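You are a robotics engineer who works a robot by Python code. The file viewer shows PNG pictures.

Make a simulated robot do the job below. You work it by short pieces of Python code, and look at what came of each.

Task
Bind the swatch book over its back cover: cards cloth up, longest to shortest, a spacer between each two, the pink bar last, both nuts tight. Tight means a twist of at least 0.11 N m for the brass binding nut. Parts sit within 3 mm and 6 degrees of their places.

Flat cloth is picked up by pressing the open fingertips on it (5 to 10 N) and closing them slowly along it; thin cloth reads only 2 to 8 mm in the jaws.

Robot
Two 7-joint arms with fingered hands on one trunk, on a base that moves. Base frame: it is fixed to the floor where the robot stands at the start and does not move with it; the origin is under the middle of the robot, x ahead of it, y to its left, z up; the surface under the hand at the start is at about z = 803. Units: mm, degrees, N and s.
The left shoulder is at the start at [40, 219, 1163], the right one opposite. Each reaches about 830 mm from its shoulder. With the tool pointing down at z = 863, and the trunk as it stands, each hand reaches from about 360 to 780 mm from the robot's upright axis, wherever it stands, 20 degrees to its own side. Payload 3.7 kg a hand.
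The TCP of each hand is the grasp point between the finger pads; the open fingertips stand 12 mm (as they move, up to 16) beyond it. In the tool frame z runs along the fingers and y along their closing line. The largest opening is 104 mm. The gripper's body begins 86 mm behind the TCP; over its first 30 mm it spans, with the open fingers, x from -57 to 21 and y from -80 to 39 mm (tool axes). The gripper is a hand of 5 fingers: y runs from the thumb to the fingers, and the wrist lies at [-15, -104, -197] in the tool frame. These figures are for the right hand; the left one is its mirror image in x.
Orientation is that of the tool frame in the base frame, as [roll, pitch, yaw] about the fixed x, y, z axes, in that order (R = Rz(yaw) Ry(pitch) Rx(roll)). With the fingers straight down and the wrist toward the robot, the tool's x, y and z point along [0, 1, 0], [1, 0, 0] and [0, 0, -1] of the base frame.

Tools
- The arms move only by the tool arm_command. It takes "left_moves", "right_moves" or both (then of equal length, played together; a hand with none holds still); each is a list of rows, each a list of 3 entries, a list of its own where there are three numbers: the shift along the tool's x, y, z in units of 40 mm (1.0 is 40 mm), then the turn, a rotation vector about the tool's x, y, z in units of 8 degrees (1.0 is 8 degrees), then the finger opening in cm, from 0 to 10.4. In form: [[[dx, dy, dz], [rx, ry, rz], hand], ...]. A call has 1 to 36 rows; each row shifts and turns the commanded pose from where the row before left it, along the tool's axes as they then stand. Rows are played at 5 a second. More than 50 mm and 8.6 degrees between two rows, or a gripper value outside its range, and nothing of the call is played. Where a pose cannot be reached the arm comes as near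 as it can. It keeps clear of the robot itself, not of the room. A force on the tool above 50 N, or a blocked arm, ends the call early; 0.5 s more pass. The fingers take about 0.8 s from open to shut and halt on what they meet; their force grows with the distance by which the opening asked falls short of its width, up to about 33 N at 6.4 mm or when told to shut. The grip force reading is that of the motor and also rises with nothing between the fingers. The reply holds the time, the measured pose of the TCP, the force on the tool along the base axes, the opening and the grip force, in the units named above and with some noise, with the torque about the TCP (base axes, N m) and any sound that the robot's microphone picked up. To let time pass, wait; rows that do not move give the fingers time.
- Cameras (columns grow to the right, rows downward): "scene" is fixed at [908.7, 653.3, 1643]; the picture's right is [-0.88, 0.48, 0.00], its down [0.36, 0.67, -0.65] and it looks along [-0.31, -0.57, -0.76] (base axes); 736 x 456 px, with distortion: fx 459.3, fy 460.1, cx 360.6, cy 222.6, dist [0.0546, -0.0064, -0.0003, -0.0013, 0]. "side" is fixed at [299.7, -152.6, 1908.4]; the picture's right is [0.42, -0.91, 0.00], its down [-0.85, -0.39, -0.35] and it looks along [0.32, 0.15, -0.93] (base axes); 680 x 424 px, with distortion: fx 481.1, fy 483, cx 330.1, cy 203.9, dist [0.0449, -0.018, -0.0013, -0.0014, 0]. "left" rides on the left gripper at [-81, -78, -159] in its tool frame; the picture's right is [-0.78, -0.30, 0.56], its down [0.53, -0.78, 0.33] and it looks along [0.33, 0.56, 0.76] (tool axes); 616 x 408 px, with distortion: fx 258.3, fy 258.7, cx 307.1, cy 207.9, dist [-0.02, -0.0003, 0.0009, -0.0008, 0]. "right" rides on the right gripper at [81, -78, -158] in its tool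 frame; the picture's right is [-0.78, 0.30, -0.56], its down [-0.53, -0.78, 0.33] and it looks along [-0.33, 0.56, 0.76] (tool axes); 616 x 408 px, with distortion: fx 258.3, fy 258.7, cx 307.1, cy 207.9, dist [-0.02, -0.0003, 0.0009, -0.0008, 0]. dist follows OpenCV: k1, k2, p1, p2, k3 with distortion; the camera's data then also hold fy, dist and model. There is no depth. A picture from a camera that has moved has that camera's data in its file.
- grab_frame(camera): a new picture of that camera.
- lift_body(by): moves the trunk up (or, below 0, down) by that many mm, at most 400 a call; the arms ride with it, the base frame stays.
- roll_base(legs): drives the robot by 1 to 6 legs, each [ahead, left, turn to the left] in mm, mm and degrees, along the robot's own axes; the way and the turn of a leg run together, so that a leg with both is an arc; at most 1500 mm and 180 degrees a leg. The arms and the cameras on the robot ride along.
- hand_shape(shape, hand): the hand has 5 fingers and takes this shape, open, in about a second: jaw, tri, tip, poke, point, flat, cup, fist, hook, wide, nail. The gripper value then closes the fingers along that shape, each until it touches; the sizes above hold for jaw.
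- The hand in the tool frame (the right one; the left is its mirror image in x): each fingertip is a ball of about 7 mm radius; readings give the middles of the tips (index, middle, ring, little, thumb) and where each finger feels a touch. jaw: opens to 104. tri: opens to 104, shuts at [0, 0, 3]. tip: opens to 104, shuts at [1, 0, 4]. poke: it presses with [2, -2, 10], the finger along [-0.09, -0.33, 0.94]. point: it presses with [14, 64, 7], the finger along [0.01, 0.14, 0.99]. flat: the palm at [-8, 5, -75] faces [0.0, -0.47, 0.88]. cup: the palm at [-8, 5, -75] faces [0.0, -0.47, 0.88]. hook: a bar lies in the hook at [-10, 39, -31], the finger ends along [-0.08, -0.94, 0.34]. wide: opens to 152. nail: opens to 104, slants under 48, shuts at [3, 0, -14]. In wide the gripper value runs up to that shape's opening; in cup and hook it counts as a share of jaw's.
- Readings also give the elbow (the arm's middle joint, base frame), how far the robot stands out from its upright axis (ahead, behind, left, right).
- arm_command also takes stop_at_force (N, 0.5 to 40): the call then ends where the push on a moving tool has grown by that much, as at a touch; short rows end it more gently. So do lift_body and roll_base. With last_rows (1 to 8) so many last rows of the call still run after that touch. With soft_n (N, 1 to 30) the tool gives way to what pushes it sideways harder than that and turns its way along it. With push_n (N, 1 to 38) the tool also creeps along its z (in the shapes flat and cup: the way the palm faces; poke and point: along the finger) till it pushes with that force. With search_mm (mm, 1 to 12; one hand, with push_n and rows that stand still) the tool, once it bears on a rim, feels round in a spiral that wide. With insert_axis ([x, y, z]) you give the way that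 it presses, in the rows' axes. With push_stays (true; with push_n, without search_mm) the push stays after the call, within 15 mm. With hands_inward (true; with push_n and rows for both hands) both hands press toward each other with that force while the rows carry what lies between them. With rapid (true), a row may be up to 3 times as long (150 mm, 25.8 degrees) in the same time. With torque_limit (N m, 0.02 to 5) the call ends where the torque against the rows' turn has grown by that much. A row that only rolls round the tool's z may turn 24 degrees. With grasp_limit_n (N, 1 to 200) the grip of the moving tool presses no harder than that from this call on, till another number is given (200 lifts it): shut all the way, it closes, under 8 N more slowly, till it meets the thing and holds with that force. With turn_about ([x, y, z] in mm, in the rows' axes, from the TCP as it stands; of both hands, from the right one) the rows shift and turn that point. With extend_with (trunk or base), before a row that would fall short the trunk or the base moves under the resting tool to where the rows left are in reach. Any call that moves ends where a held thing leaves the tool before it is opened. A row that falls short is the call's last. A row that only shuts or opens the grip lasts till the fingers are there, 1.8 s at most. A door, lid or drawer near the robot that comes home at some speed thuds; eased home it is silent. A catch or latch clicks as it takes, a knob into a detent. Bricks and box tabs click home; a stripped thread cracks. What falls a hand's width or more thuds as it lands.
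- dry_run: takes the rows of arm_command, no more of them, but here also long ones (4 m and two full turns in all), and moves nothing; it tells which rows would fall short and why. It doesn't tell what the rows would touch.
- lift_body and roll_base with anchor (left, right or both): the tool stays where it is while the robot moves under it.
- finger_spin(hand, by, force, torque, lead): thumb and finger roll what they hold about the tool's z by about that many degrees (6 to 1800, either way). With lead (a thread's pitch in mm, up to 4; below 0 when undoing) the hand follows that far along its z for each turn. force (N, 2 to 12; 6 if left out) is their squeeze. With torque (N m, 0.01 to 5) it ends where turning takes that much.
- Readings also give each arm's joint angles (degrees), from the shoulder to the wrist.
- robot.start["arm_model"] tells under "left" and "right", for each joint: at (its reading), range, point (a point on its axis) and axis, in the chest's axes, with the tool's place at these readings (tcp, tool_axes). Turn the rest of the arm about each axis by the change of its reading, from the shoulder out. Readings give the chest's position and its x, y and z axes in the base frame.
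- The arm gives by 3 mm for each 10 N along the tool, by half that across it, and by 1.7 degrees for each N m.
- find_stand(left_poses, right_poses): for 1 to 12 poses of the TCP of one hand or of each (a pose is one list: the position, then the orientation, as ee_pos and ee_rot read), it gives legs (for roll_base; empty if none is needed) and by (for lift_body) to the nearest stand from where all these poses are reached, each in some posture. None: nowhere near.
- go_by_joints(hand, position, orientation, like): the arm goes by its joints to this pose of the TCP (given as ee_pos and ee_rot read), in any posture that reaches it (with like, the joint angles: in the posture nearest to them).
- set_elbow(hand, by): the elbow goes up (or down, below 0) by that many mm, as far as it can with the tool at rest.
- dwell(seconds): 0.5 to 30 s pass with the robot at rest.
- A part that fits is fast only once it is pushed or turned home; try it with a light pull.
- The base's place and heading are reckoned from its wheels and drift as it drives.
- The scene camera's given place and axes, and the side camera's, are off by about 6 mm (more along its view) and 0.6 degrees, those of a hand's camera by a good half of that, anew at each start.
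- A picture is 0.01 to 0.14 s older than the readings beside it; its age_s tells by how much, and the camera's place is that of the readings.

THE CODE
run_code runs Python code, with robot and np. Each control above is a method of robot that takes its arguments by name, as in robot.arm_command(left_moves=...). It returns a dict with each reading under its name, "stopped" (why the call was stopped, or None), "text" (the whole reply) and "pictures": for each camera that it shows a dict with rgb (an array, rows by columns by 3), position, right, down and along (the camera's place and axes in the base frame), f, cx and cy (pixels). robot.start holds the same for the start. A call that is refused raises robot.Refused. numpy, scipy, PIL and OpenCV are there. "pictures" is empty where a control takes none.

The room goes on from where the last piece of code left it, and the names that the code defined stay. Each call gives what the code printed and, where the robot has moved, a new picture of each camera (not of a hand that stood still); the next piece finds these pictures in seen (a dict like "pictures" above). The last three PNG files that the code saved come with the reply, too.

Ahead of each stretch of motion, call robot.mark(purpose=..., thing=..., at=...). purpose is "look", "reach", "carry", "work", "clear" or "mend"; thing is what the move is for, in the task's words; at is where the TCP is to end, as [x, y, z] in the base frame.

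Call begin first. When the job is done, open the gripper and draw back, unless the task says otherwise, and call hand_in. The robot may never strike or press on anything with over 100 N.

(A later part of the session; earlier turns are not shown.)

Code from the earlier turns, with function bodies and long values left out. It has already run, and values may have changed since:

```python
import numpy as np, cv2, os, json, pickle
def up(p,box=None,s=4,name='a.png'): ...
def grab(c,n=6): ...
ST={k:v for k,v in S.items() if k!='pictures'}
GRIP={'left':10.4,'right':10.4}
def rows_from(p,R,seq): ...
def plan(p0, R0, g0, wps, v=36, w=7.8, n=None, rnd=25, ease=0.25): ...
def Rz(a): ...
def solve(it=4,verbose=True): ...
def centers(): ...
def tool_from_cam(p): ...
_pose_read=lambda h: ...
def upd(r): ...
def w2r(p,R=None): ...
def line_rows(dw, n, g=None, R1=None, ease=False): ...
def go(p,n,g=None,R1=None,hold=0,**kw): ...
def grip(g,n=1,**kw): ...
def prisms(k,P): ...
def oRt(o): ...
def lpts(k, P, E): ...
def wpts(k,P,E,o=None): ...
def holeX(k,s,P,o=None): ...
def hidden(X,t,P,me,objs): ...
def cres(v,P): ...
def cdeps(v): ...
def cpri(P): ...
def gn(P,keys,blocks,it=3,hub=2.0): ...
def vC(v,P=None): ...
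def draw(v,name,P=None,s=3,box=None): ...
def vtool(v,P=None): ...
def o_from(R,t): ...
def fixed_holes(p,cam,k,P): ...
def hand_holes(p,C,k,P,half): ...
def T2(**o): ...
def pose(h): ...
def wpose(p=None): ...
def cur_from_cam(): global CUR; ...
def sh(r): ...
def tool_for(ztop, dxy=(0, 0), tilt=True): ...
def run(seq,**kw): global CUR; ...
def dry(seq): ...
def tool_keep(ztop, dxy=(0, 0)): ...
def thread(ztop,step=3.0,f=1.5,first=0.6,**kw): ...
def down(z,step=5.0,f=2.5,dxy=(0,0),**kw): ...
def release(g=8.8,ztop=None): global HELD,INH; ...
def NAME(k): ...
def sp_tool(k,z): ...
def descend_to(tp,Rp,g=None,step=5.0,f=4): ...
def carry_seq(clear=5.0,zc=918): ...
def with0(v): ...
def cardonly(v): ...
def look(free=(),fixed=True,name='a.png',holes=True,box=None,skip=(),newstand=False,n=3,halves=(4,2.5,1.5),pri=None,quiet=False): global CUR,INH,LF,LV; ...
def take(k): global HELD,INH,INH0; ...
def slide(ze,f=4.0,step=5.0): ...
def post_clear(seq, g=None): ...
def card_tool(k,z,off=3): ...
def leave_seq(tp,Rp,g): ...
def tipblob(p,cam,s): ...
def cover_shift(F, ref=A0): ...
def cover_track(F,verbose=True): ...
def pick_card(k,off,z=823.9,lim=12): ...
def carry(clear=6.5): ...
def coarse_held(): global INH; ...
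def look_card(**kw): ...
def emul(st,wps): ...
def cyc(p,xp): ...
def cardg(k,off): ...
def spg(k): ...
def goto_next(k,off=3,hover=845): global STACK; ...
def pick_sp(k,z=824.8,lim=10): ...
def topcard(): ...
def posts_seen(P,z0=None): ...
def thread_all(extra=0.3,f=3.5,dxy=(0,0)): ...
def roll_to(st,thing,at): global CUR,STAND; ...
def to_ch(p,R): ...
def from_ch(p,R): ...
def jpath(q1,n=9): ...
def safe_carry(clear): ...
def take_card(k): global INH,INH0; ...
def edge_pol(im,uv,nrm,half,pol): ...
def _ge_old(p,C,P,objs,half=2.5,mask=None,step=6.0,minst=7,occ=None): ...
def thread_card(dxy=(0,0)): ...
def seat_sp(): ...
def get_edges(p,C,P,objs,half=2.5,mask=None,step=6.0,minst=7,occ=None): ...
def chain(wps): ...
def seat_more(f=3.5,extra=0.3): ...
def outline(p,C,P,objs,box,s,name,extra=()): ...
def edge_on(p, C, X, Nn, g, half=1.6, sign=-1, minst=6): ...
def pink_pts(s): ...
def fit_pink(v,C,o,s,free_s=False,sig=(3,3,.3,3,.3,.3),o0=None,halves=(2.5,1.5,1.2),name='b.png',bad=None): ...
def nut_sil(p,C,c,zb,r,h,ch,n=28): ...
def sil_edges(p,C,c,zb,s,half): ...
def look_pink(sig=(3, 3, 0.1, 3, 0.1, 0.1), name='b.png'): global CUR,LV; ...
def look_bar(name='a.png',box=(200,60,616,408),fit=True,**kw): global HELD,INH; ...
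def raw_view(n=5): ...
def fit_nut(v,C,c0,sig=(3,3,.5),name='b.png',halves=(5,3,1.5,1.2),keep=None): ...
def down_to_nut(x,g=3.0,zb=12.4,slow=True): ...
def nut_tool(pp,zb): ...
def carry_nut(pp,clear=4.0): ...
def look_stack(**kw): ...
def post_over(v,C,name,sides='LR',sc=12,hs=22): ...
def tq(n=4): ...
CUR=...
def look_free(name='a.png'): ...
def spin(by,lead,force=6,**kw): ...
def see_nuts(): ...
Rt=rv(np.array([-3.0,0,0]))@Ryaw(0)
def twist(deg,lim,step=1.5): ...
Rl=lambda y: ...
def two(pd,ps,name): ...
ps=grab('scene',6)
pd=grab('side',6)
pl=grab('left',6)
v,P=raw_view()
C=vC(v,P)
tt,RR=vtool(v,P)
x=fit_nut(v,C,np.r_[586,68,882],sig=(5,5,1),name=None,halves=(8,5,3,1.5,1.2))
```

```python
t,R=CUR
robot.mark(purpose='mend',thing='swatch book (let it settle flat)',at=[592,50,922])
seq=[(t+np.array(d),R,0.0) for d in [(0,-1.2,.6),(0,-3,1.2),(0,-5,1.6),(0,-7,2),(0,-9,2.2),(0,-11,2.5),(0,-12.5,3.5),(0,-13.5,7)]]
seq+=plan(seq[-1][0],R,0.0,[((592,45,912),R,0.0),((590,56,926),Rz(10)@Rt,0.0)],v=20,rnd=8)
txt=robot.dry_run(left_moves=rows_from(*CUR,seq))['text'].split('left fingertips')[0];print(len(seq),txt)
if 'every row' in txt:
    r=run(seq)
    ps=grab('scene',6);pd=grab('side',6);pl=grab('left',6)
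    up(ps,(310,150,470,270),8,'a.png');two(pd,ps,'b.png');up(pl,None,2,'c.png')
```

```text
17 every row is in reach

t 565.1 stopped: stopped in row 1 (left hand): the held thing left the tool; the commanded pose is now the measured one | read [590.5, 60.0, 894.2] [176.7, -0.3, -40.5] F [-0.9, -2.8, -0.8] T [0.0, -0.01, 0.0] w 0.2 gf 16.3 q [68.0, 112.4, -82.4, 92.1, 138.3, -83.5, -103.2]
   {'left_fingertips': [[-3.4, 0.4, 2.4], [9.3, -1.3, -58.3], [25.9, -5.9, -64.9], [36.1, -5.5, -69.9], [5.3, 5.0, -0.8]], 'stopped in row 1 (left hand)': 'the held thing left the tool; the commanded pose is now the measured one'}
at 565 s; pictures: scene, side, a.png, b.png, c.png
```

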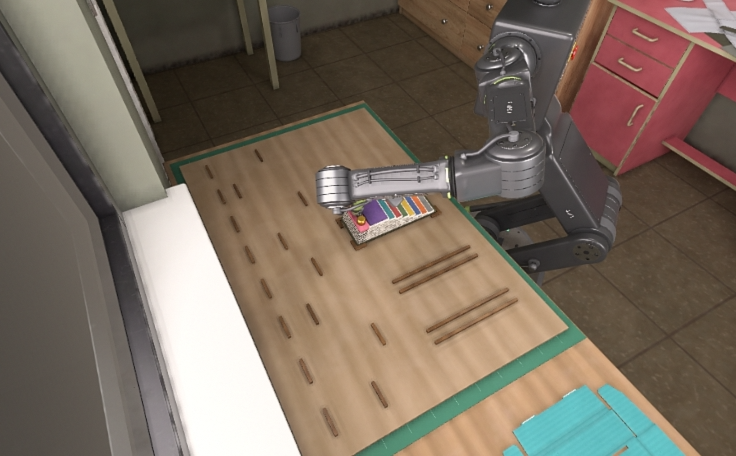

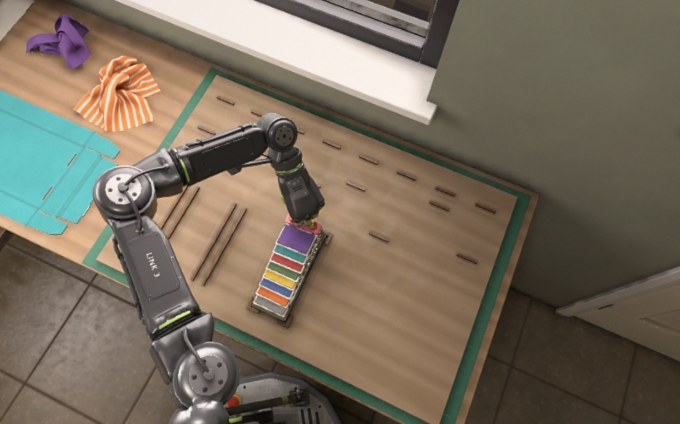

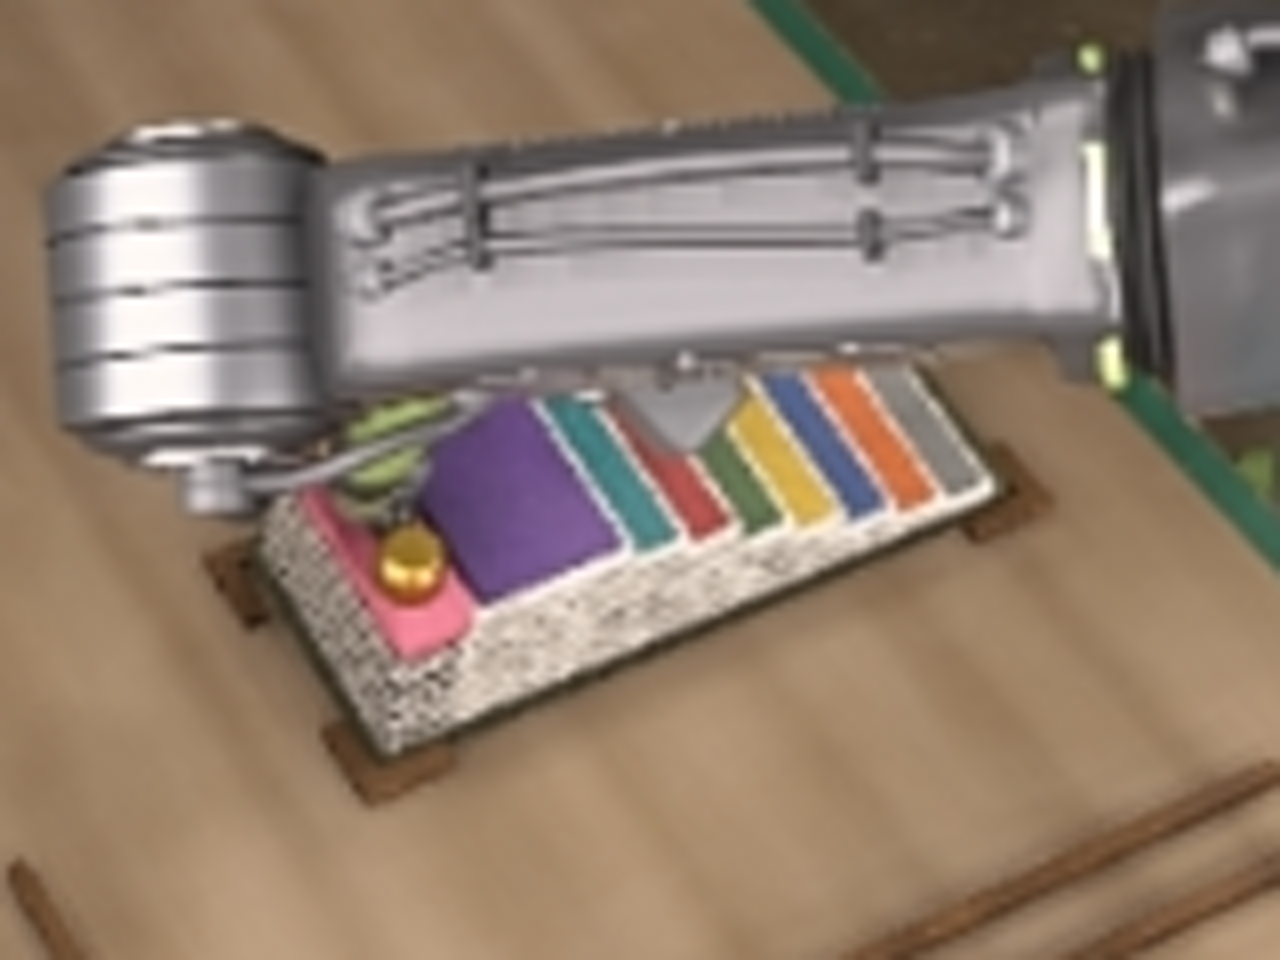

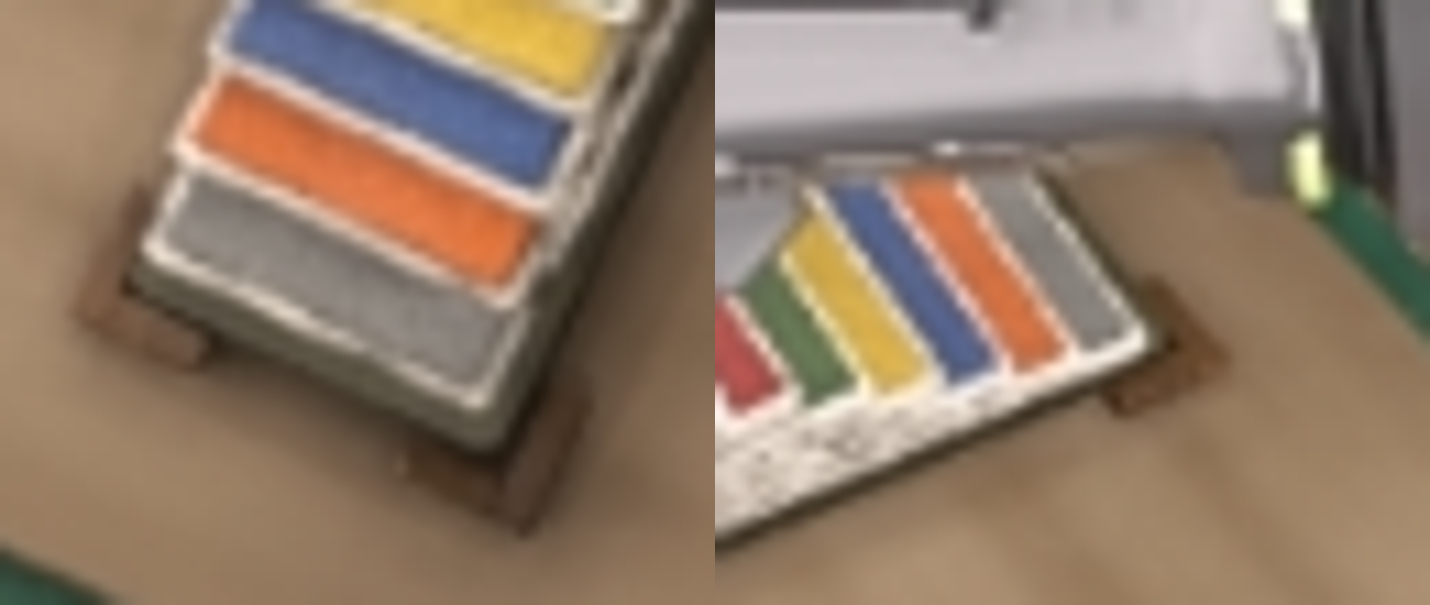

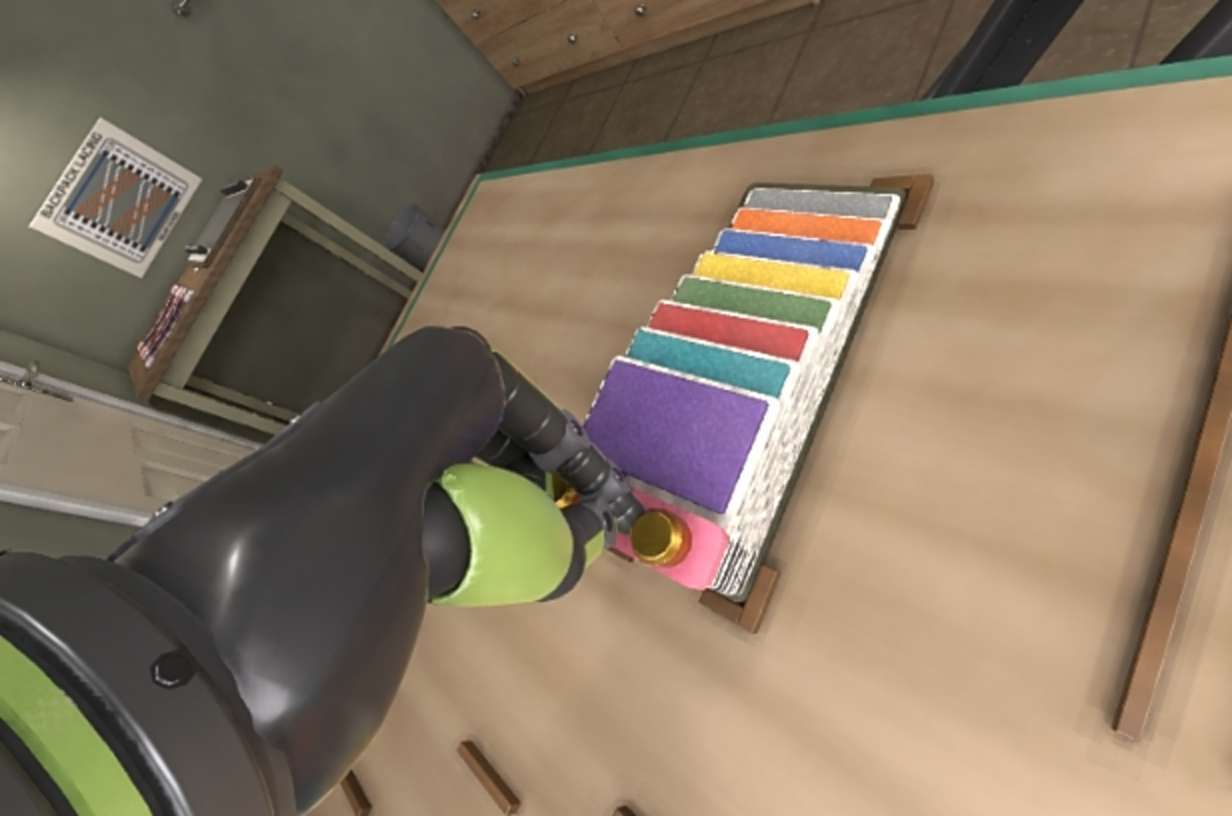

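```python
t,R=CUR;print(t)
seq=[(t+np.array(d),R,0.0) for d in [(0,-1.5,.3),(0,-3.5,.6),(0,-6,.8),(0,-8.5,1),(0,-11,1.2),(0,-13,1.6),(0,-14.5,3),(0,-15,7)]]
seq+=plan(seq[-1][0],R,0.0,[((592,43,912),R,0.3),((590,56,926),Rz(10)@Rt,2.0)],v=20,rnd=8)
txt=robot.dry_run(left_moves=rows_from(*CUR,seq))['text'].split('left fingertips')[0];print(len(seq),txt)
if 'every row' in txt:
    r=run(seq)
    ps=grab('scene',6);pd=grab('side',6);pl=grab('left',6)
    up(ps,(310,150,470,270),8,'a.png');two(pd,ps,'b.png');up(pl,None,2,'c.png')
```

```text
[590.18832309  56.31598351 892.36808556]
17 every row is in reach

t 569.8 stopped: None | read [589.0, 61.4, 925.9] [176.9, 0.1, 10.1] F [-0.2, 0.0, 0.3] T [-0.01, -0.03, -0.04] w 19.8 gf 0.0 q [64.9, 131.2, -81.5, 111.4, 138.2, -49.9, -63.0]
   {'left_fingertips': [[0.5, 15.6, 3.9], [8.7, -4.1, -47.2], [24.8, -7.1, -56.3], [36.6, -7.1, -61.7], [0.2, -18.4, 3.2]]}
at 570 s; pictures: scene, left, side, a.png, b.png, c.png
```

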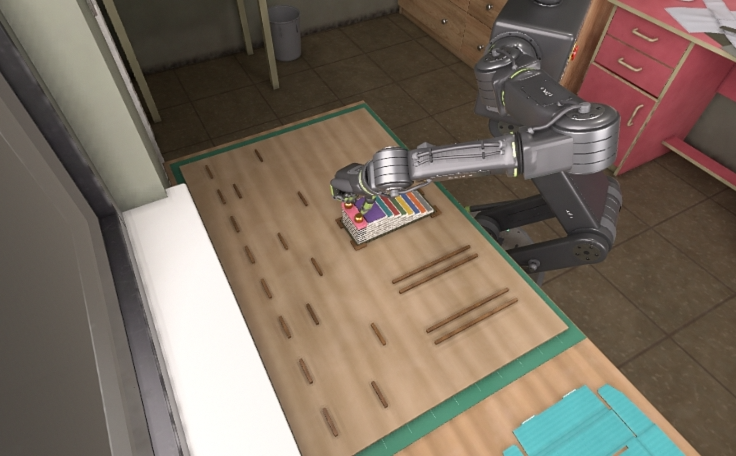

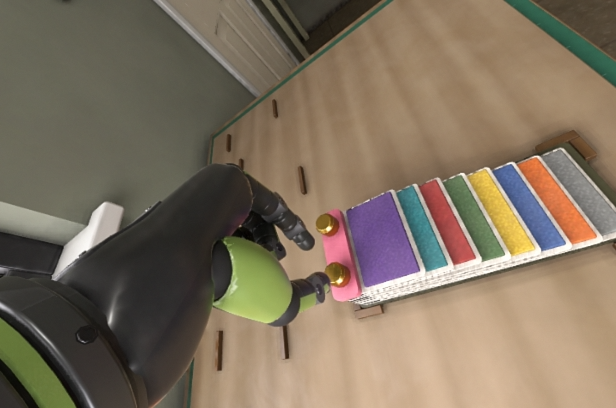

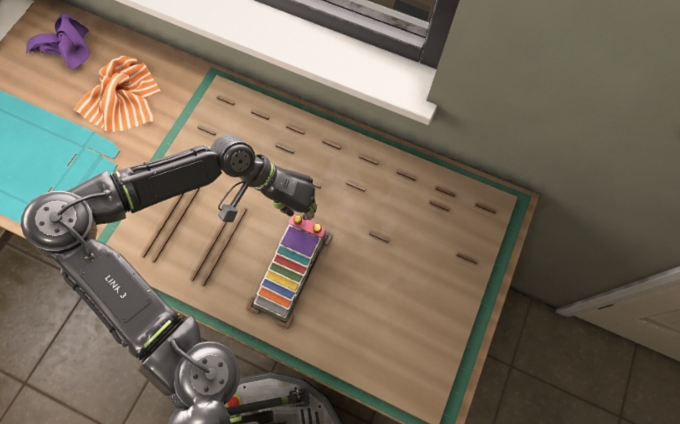

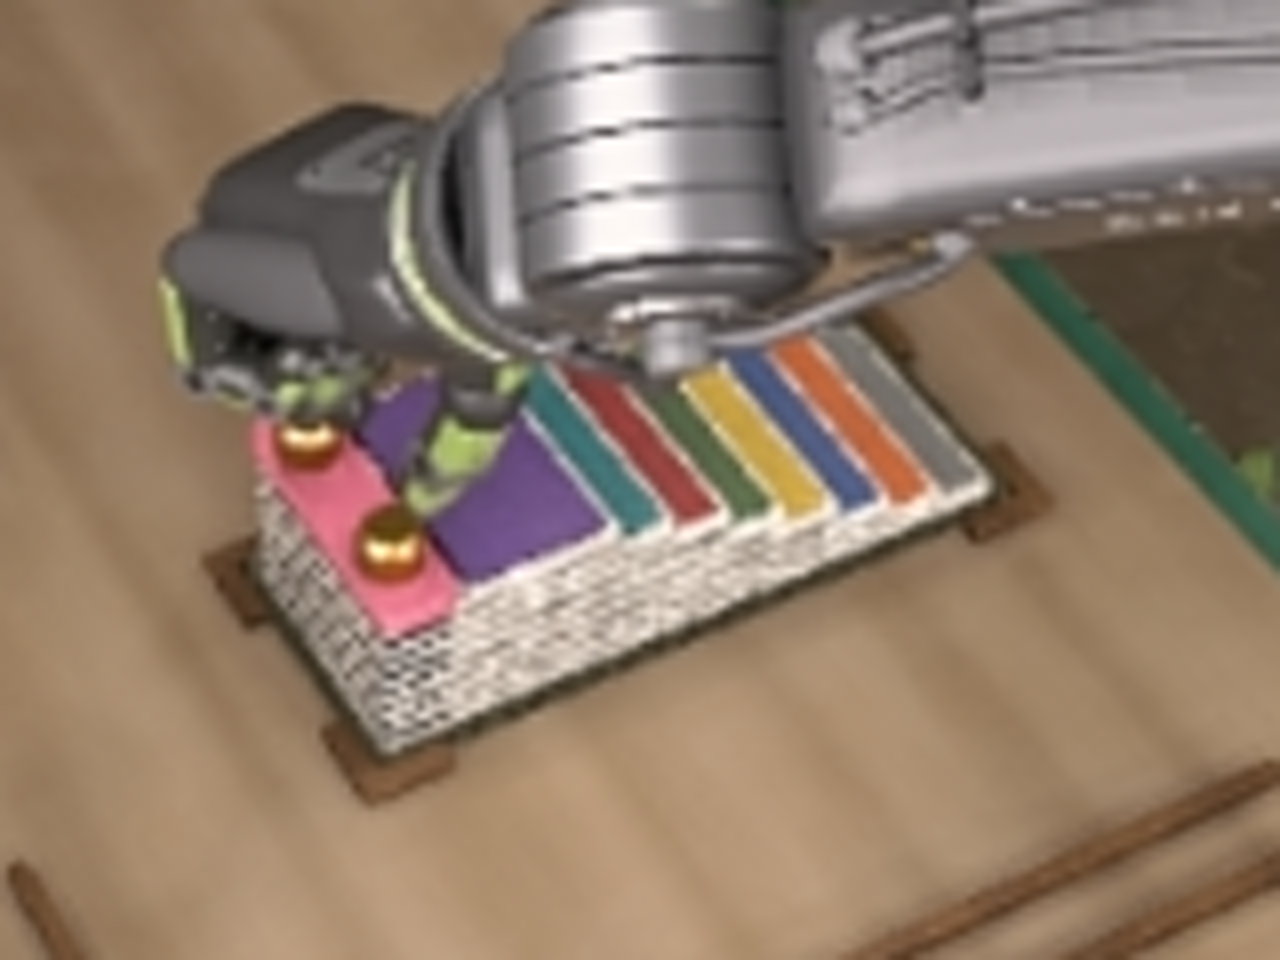

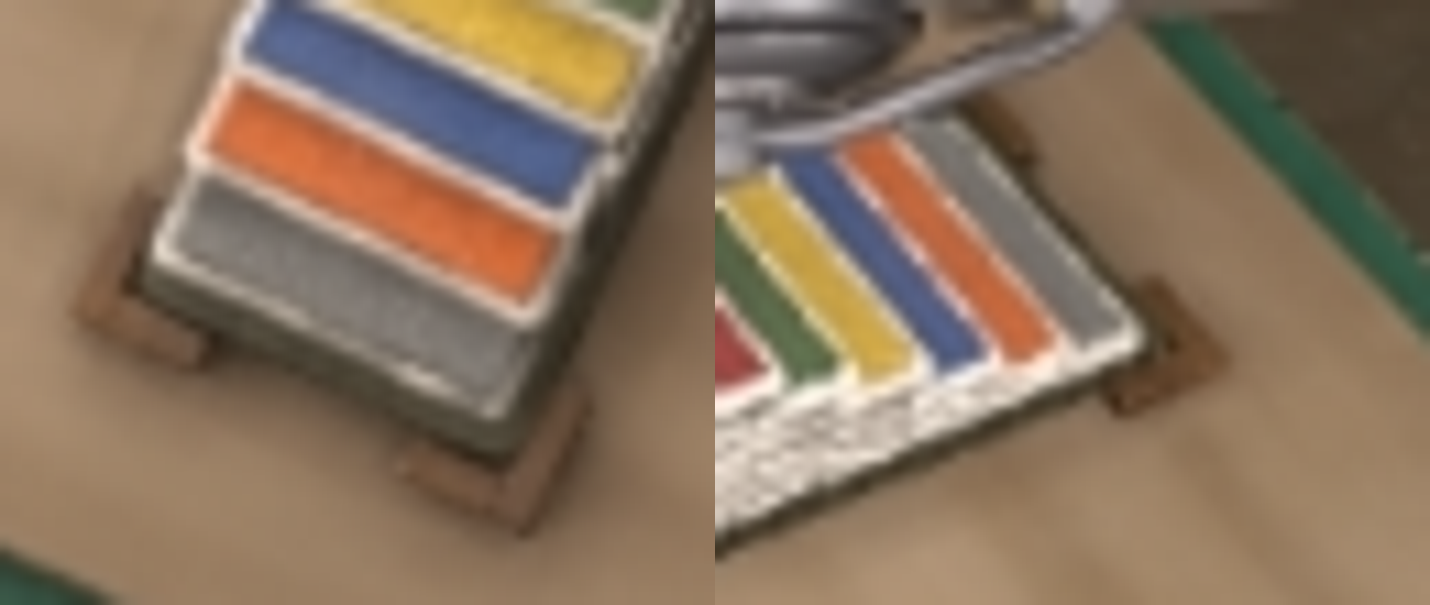

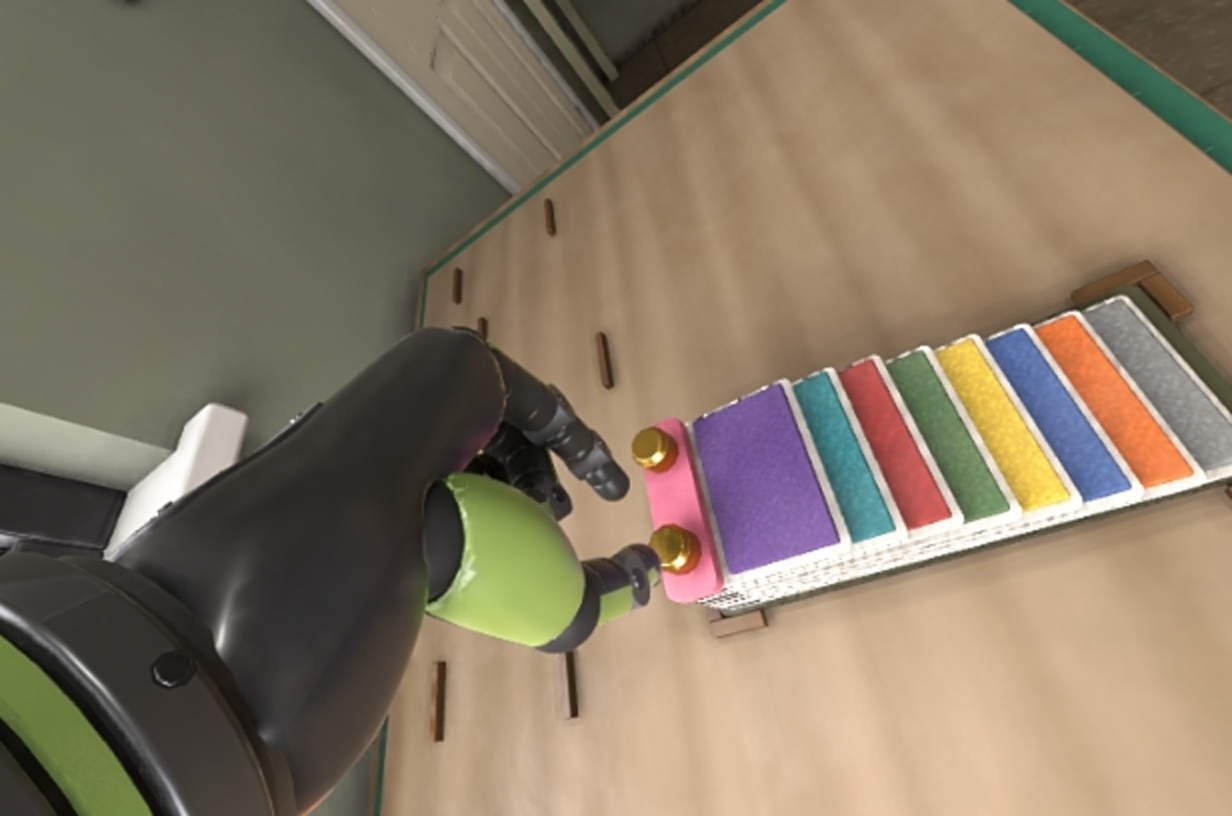

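```python
robot.mark(purpose='reach',thing='left brass binding nut',at=[589,59,892])
r=upd(robot.hand_shape(shape='tri',hand='left'));sh(r);GRIP['left']=10.4
t,R=CUR
R2=Rz(18)@Rt
seq=plan(t,R,10.4,[((589.5,58,918),R2,4.0),((589.5,58,909),R2,3.0)],n=5)
r=run(seq)
v,P=raw_view();C=vC(v,P);tt,RR=vtool(v,P);print('tool',tt.round(2))
x=fit_nut(v,C,np.r_[590.6,60.0,881],sig=(3,3,.05),name='a.png');print('nut in tool',(RR.T@(x+[0,0,7]-tt)).round(2))
up(v['full'],(210,150,410,350),5,'b.png')
```

```text
t 570.7 stopped: None | read [589.0, 61.5, 926.0] [176.9, 0.1, 10.1] F [0.5, -0.5, -0.2] T [0.02, 0.01, -0.01] w 96.3 gf 0.1 q [65.0, 131.2, -81.5, 111.4, 138.2, -49.9, -63.0]
   {'left_fingertips': [[-8.0, 57.5, 2.9], [9.0, 54.0, 3.9], [24.8, -7.1, -56.3], [36.6, -7.1, -61.7], [0.2, -59.5, 2.5]]}
t 572.2 stopped: None | read [589.8, 63.4, 909.4] [177.1, 0.2, 18.3] F [0.8, 0.0, 0.5] T [0.03, -0.01, 0.01] w 32.4 gf 2.4 q [62.8, 133.0, -84.4, 115.2, 135.8, -40.5, -56.4]
   {'left_fingertips': [[-9.0, 22.0, 4.1], [9.0, 23.0, 3.6], [25.2, -7.4, -54.6], [35.8, -8.0, -61.1], [0.4, -28.4, 3.6]]}
tool [589.5   59.67 910.27]
nut base [591.3   61.95 881.  ] sd [0.11 0.09 0.05] n 27 rms 0.25
nut in tool [ 2.47 -2.66 22.17]
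at 572 s; pictures: scene, left, side, a.png, b.png
```

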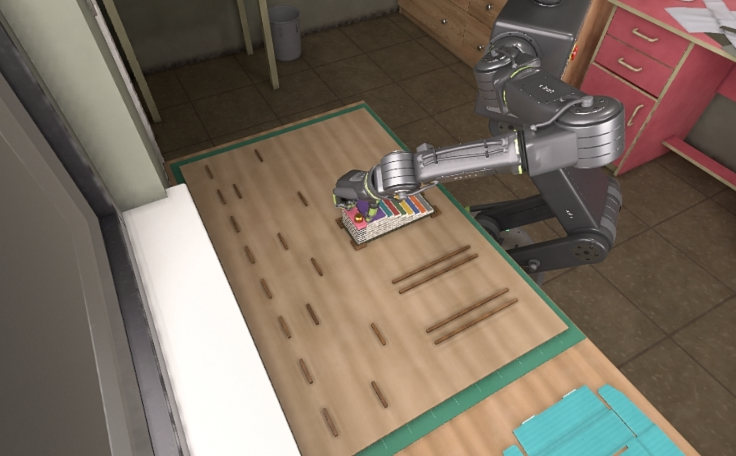

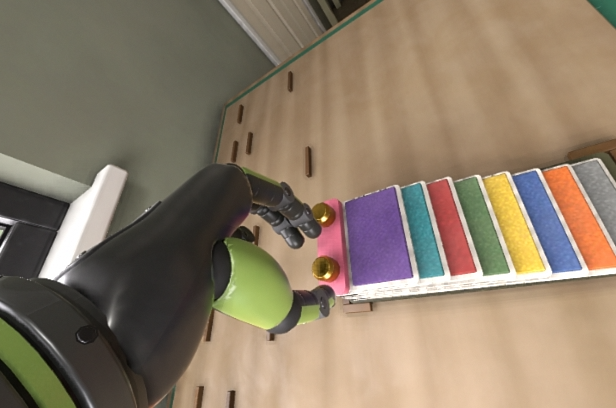

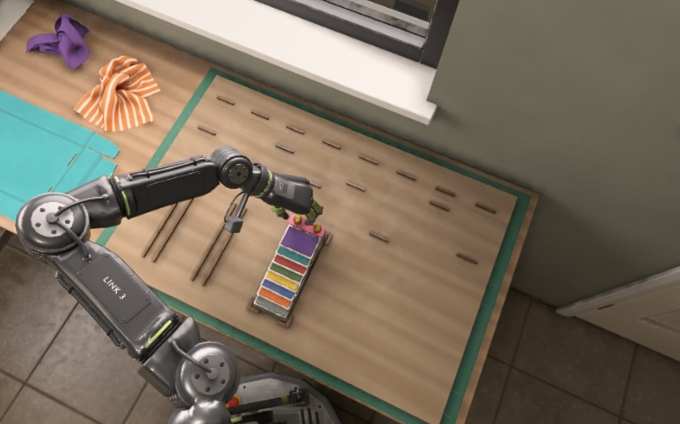

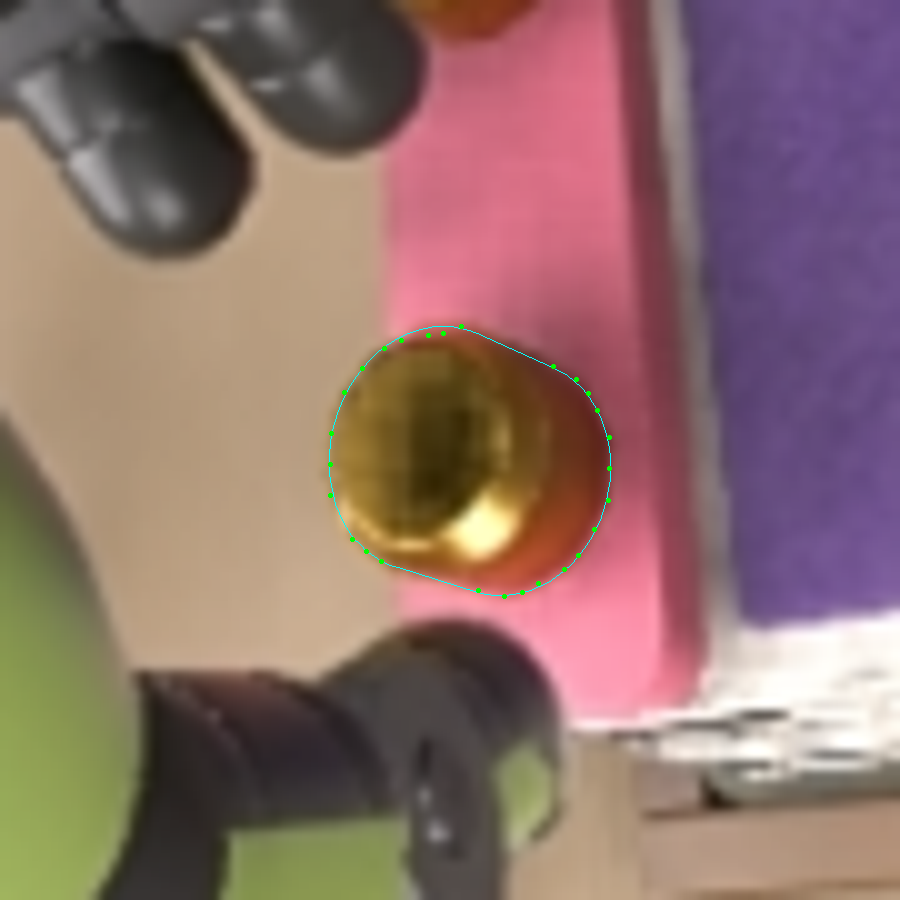

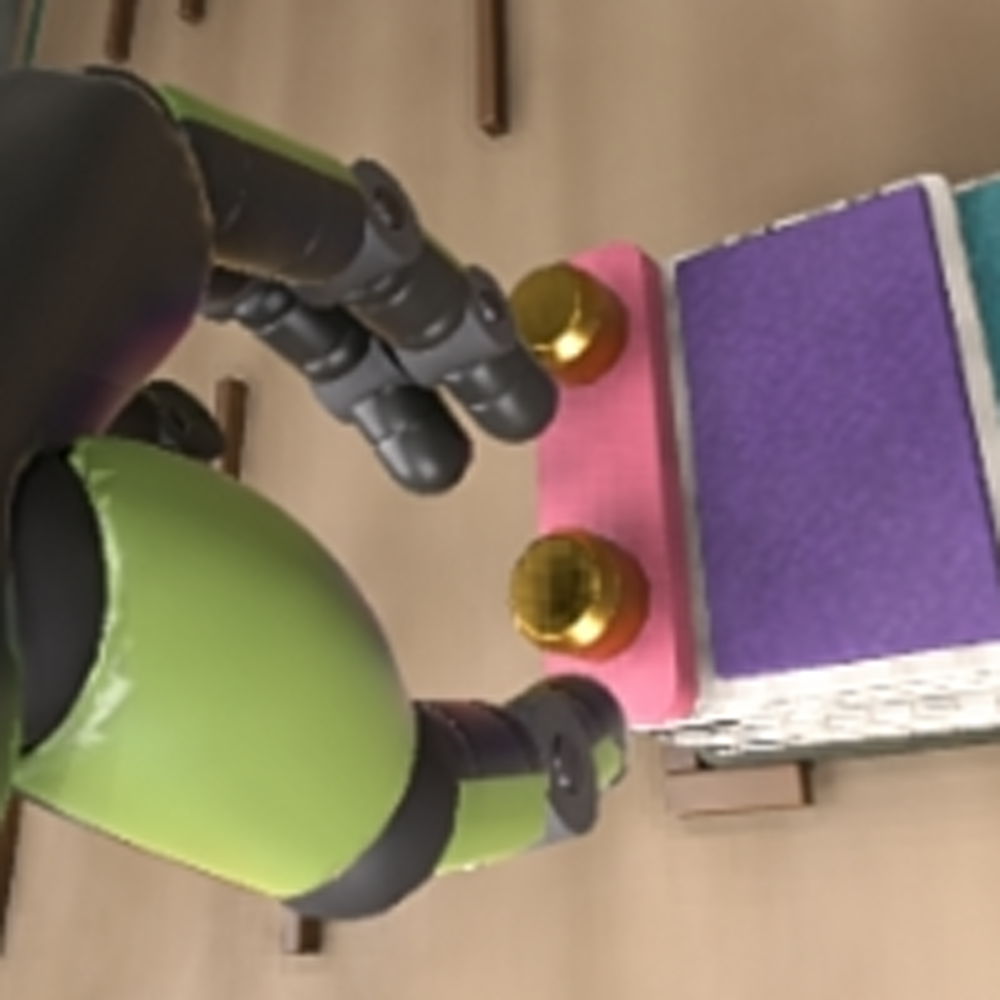

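```python
seq=[(np.array(p,float),R2,g) for p,g in [((590.6,59.6,904),3.0),((591.2,60.3,898),3.0),((591.25,60.4,893.4),3.0),((591.25,60.4,891.5),3.0)]]
r=run(seq,stop_at_force=4)
v,P=raw_view();C=vC(v,P);tt,RR=vtool(v,P);print('tool',tt.round(2))
x=fit_nut(v,C,np.r_[591.3,61.9,881],sig=(3,3,.05),name='a.png');print('nut in tool',(RR.T@(x+[0,0,7]-tt)).round(2))
```

```text
t 573.4 stopped: None | read [592.0, 67.3, 891.4] [177.1, 0.2, 18.3] F [0.4, -0.8, -0.9] T [-0.01, 0.01, -0.03] w 30.0 gf 0.1 q [64.1, 131.8, -88.0, 114.4, 135.2, -38.9, -58.3]
   {'left_fingertips': [[-9.0, 22.0, 4.1], [8.9, 21.4, 4.6], [25.4, -7.0, -56.5], [35.5, -8.2, -63.1], [-0.4, -23.0, 2.3]]}
tool [592.88  62.56 891.39]
nut base [592.35  62.05 880.99] sd [0.11 0.09 0.05] n 27 rms 0.21
nut in tool [-0.66  0.15  3.41]
at 573 s; pictures: scene, left, side, a.png
```

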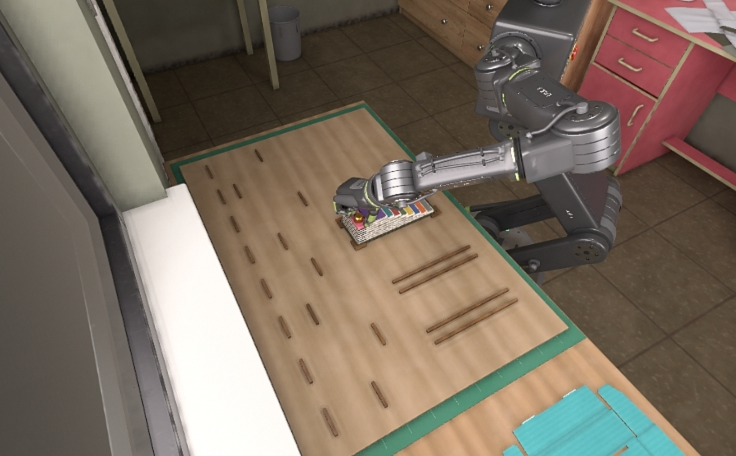

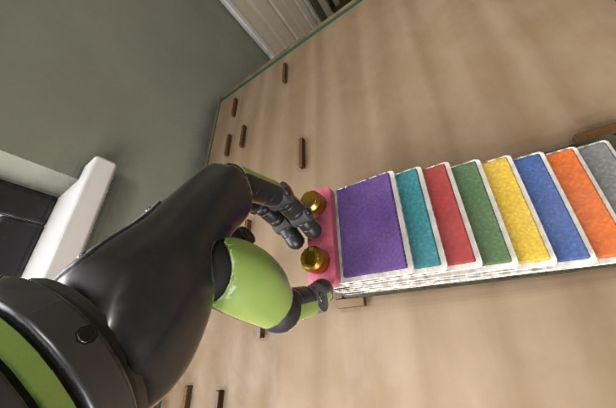

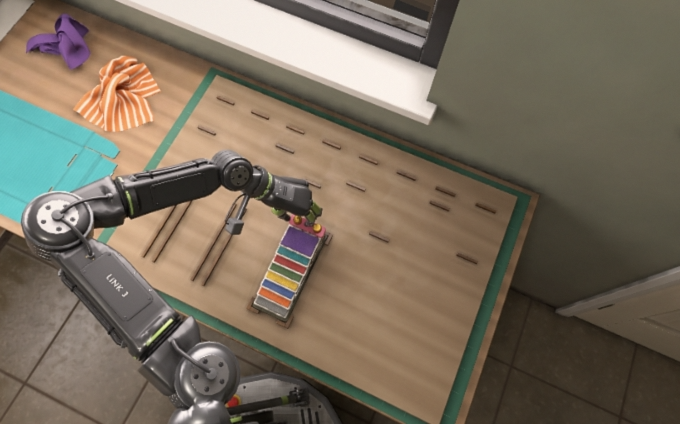

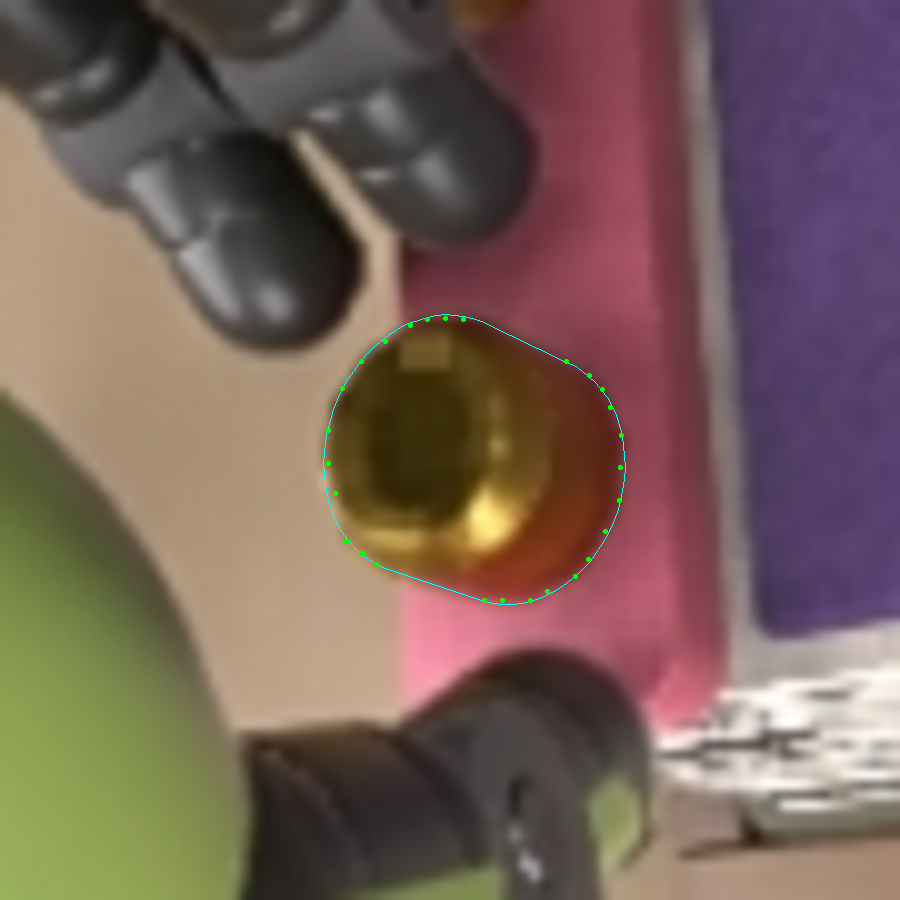

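```python
robot.mark(purpose='work',thing='left brass binding nut',at=[592,62,891.5])
t,R=CUR;t2=t-R[:,0]*0.7
r=run([(t2,R,2.2),(t2,R,0.0)],grasp_limit_n=16)
T0=tq(2);print(np.array(ST['left_fingertips'])[[0,1,4]])
v,P=raw_view();C=vC(v,P);tt,RR=vtool(v,P);print('tool',tt.round(2))
up(v['full'],(260,210,370,320),8,'a.png')
```

```text
t 575.3 stopped: None | read [590.7, 67.6, 893.1] [177.2, 0.1, 18.5] F [-0.8, 1.0, -0.6] T [0.05, 0.02, 0.03] w 10.3 gf 11.7 q [64.0, 131.8, -87.9, 114.4, 135.1, -38.9, -58.2]
   {'left_fingertips': [[-9.9, 11.7, 3.8], [7.9, 11.8, 3.6], [25.1, -7.4, -60.6], [36.3, -7.2, -66.7], [-0.6, -13.7, 2.6]], 'left_touch': [[-6.1, 9.1, 2.7], [5.2, 8.9, 3.8], None, None, [-0.8, -9.7, 4.8]]}
Tz [0.08 0.04] T [0.075 0.015 0.06 ] F [0.4  1.32 1.11] clock 576.3 w 8.7 gf 12.3 [[-5.8, 8.5, 3.3], [4.9, 9.4, 1.9], None, None, [-0.4, -9.4, 5.3]]
[[ -9.2  12.    5.1]
 [  9.4  11.9   3.7]
 [ -0.3 -13.    2.4]]
tool [590.82  61.88 891.37]
at 576 s; pictures: scene, left, side, a.png
```

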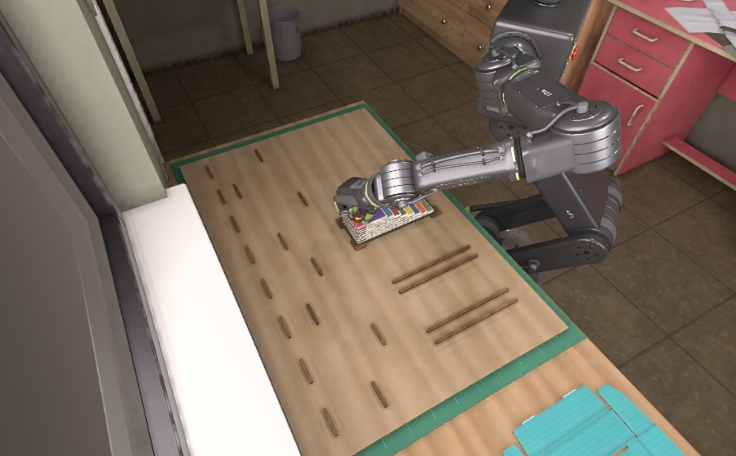

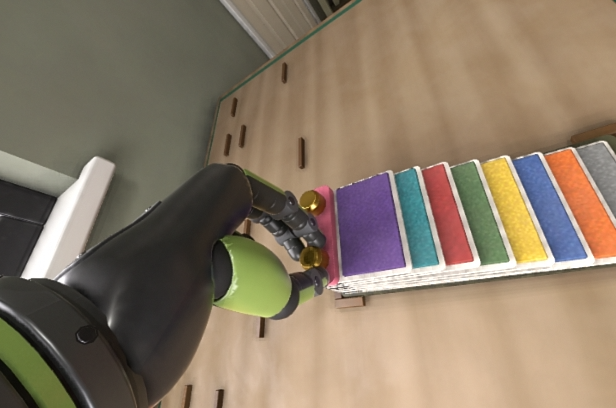

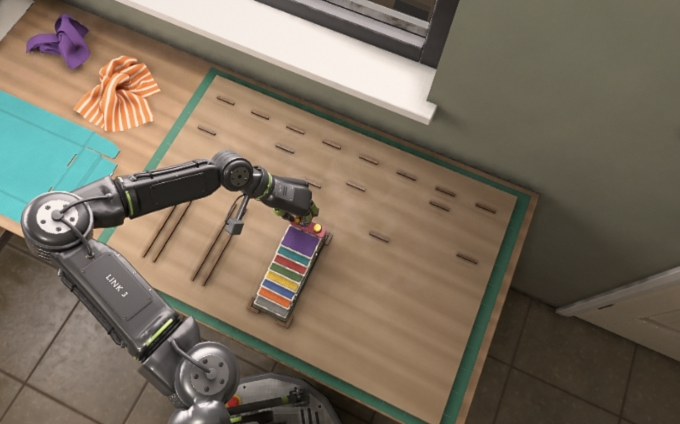

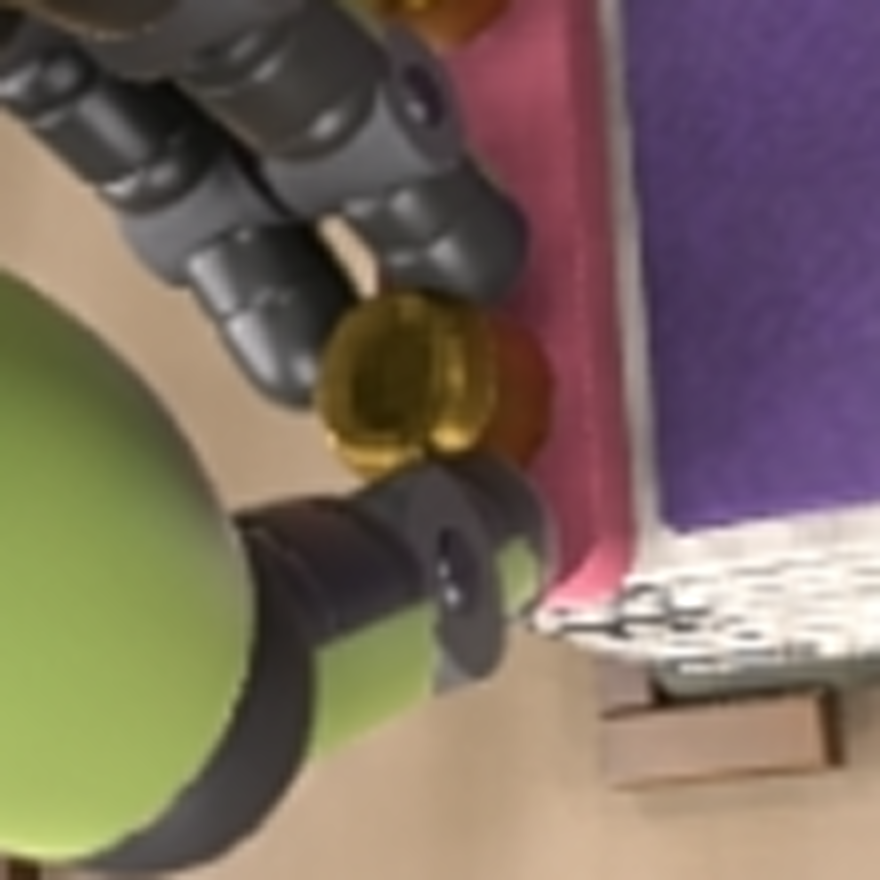

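```python
t,R=CUR;AXIS=(t+R@np.array([0,0.6,3.]))[:2]
r=twist(8,0.15,step=2)
T=tq(3);print(np.array(ST['left_fingertips'])[[0,1,4]])
pl=grab('left',4);up(pl,(260,210,370,320),8,'a.png')
```

```text
t 577.5 stopped: None | read [591.6, 65.5, 892.1] [176.9, -0.2, 10.7] F [1.1, -0.4, 1.2] T [0.0, 0.0, 0.1] w 9.5 gf 15.5 q [67.6, 129.6, -88.4, 111.0, 136.4, -46.0, -65.4]
   {'left_fingertips': [[-9.1, 12.6, 5.1], [7.9, 11.7, 2.6], [25.1, -3.5, -64.6], [37.0, -5.3, -70.6], [-1.8, -13.4, 2.5]], 'left_touch': [[-7.0, 10.5, 4.0], [5.0, 9.4, 5.7], None, None, [-1.0, -9.1, 4.4]]}
Tz [0.08 0.13 0.14] T [0.033 0.01  0.117] F [ 1.53 -0.15  0.63] clock 579.1 w 9.5 gf 15.7 [[-7.4, 8.6, 4.1], [4.6, 8.7, 4.8], None, None, [-0.6, -8.7, 4.2]]
[[-10.4  13.    4.3]
 [  7.9  11.7   2.6]
 [ -1.8 -13.4   2.5]]
at 579 s; pictures: scene, left, side, a.png
```

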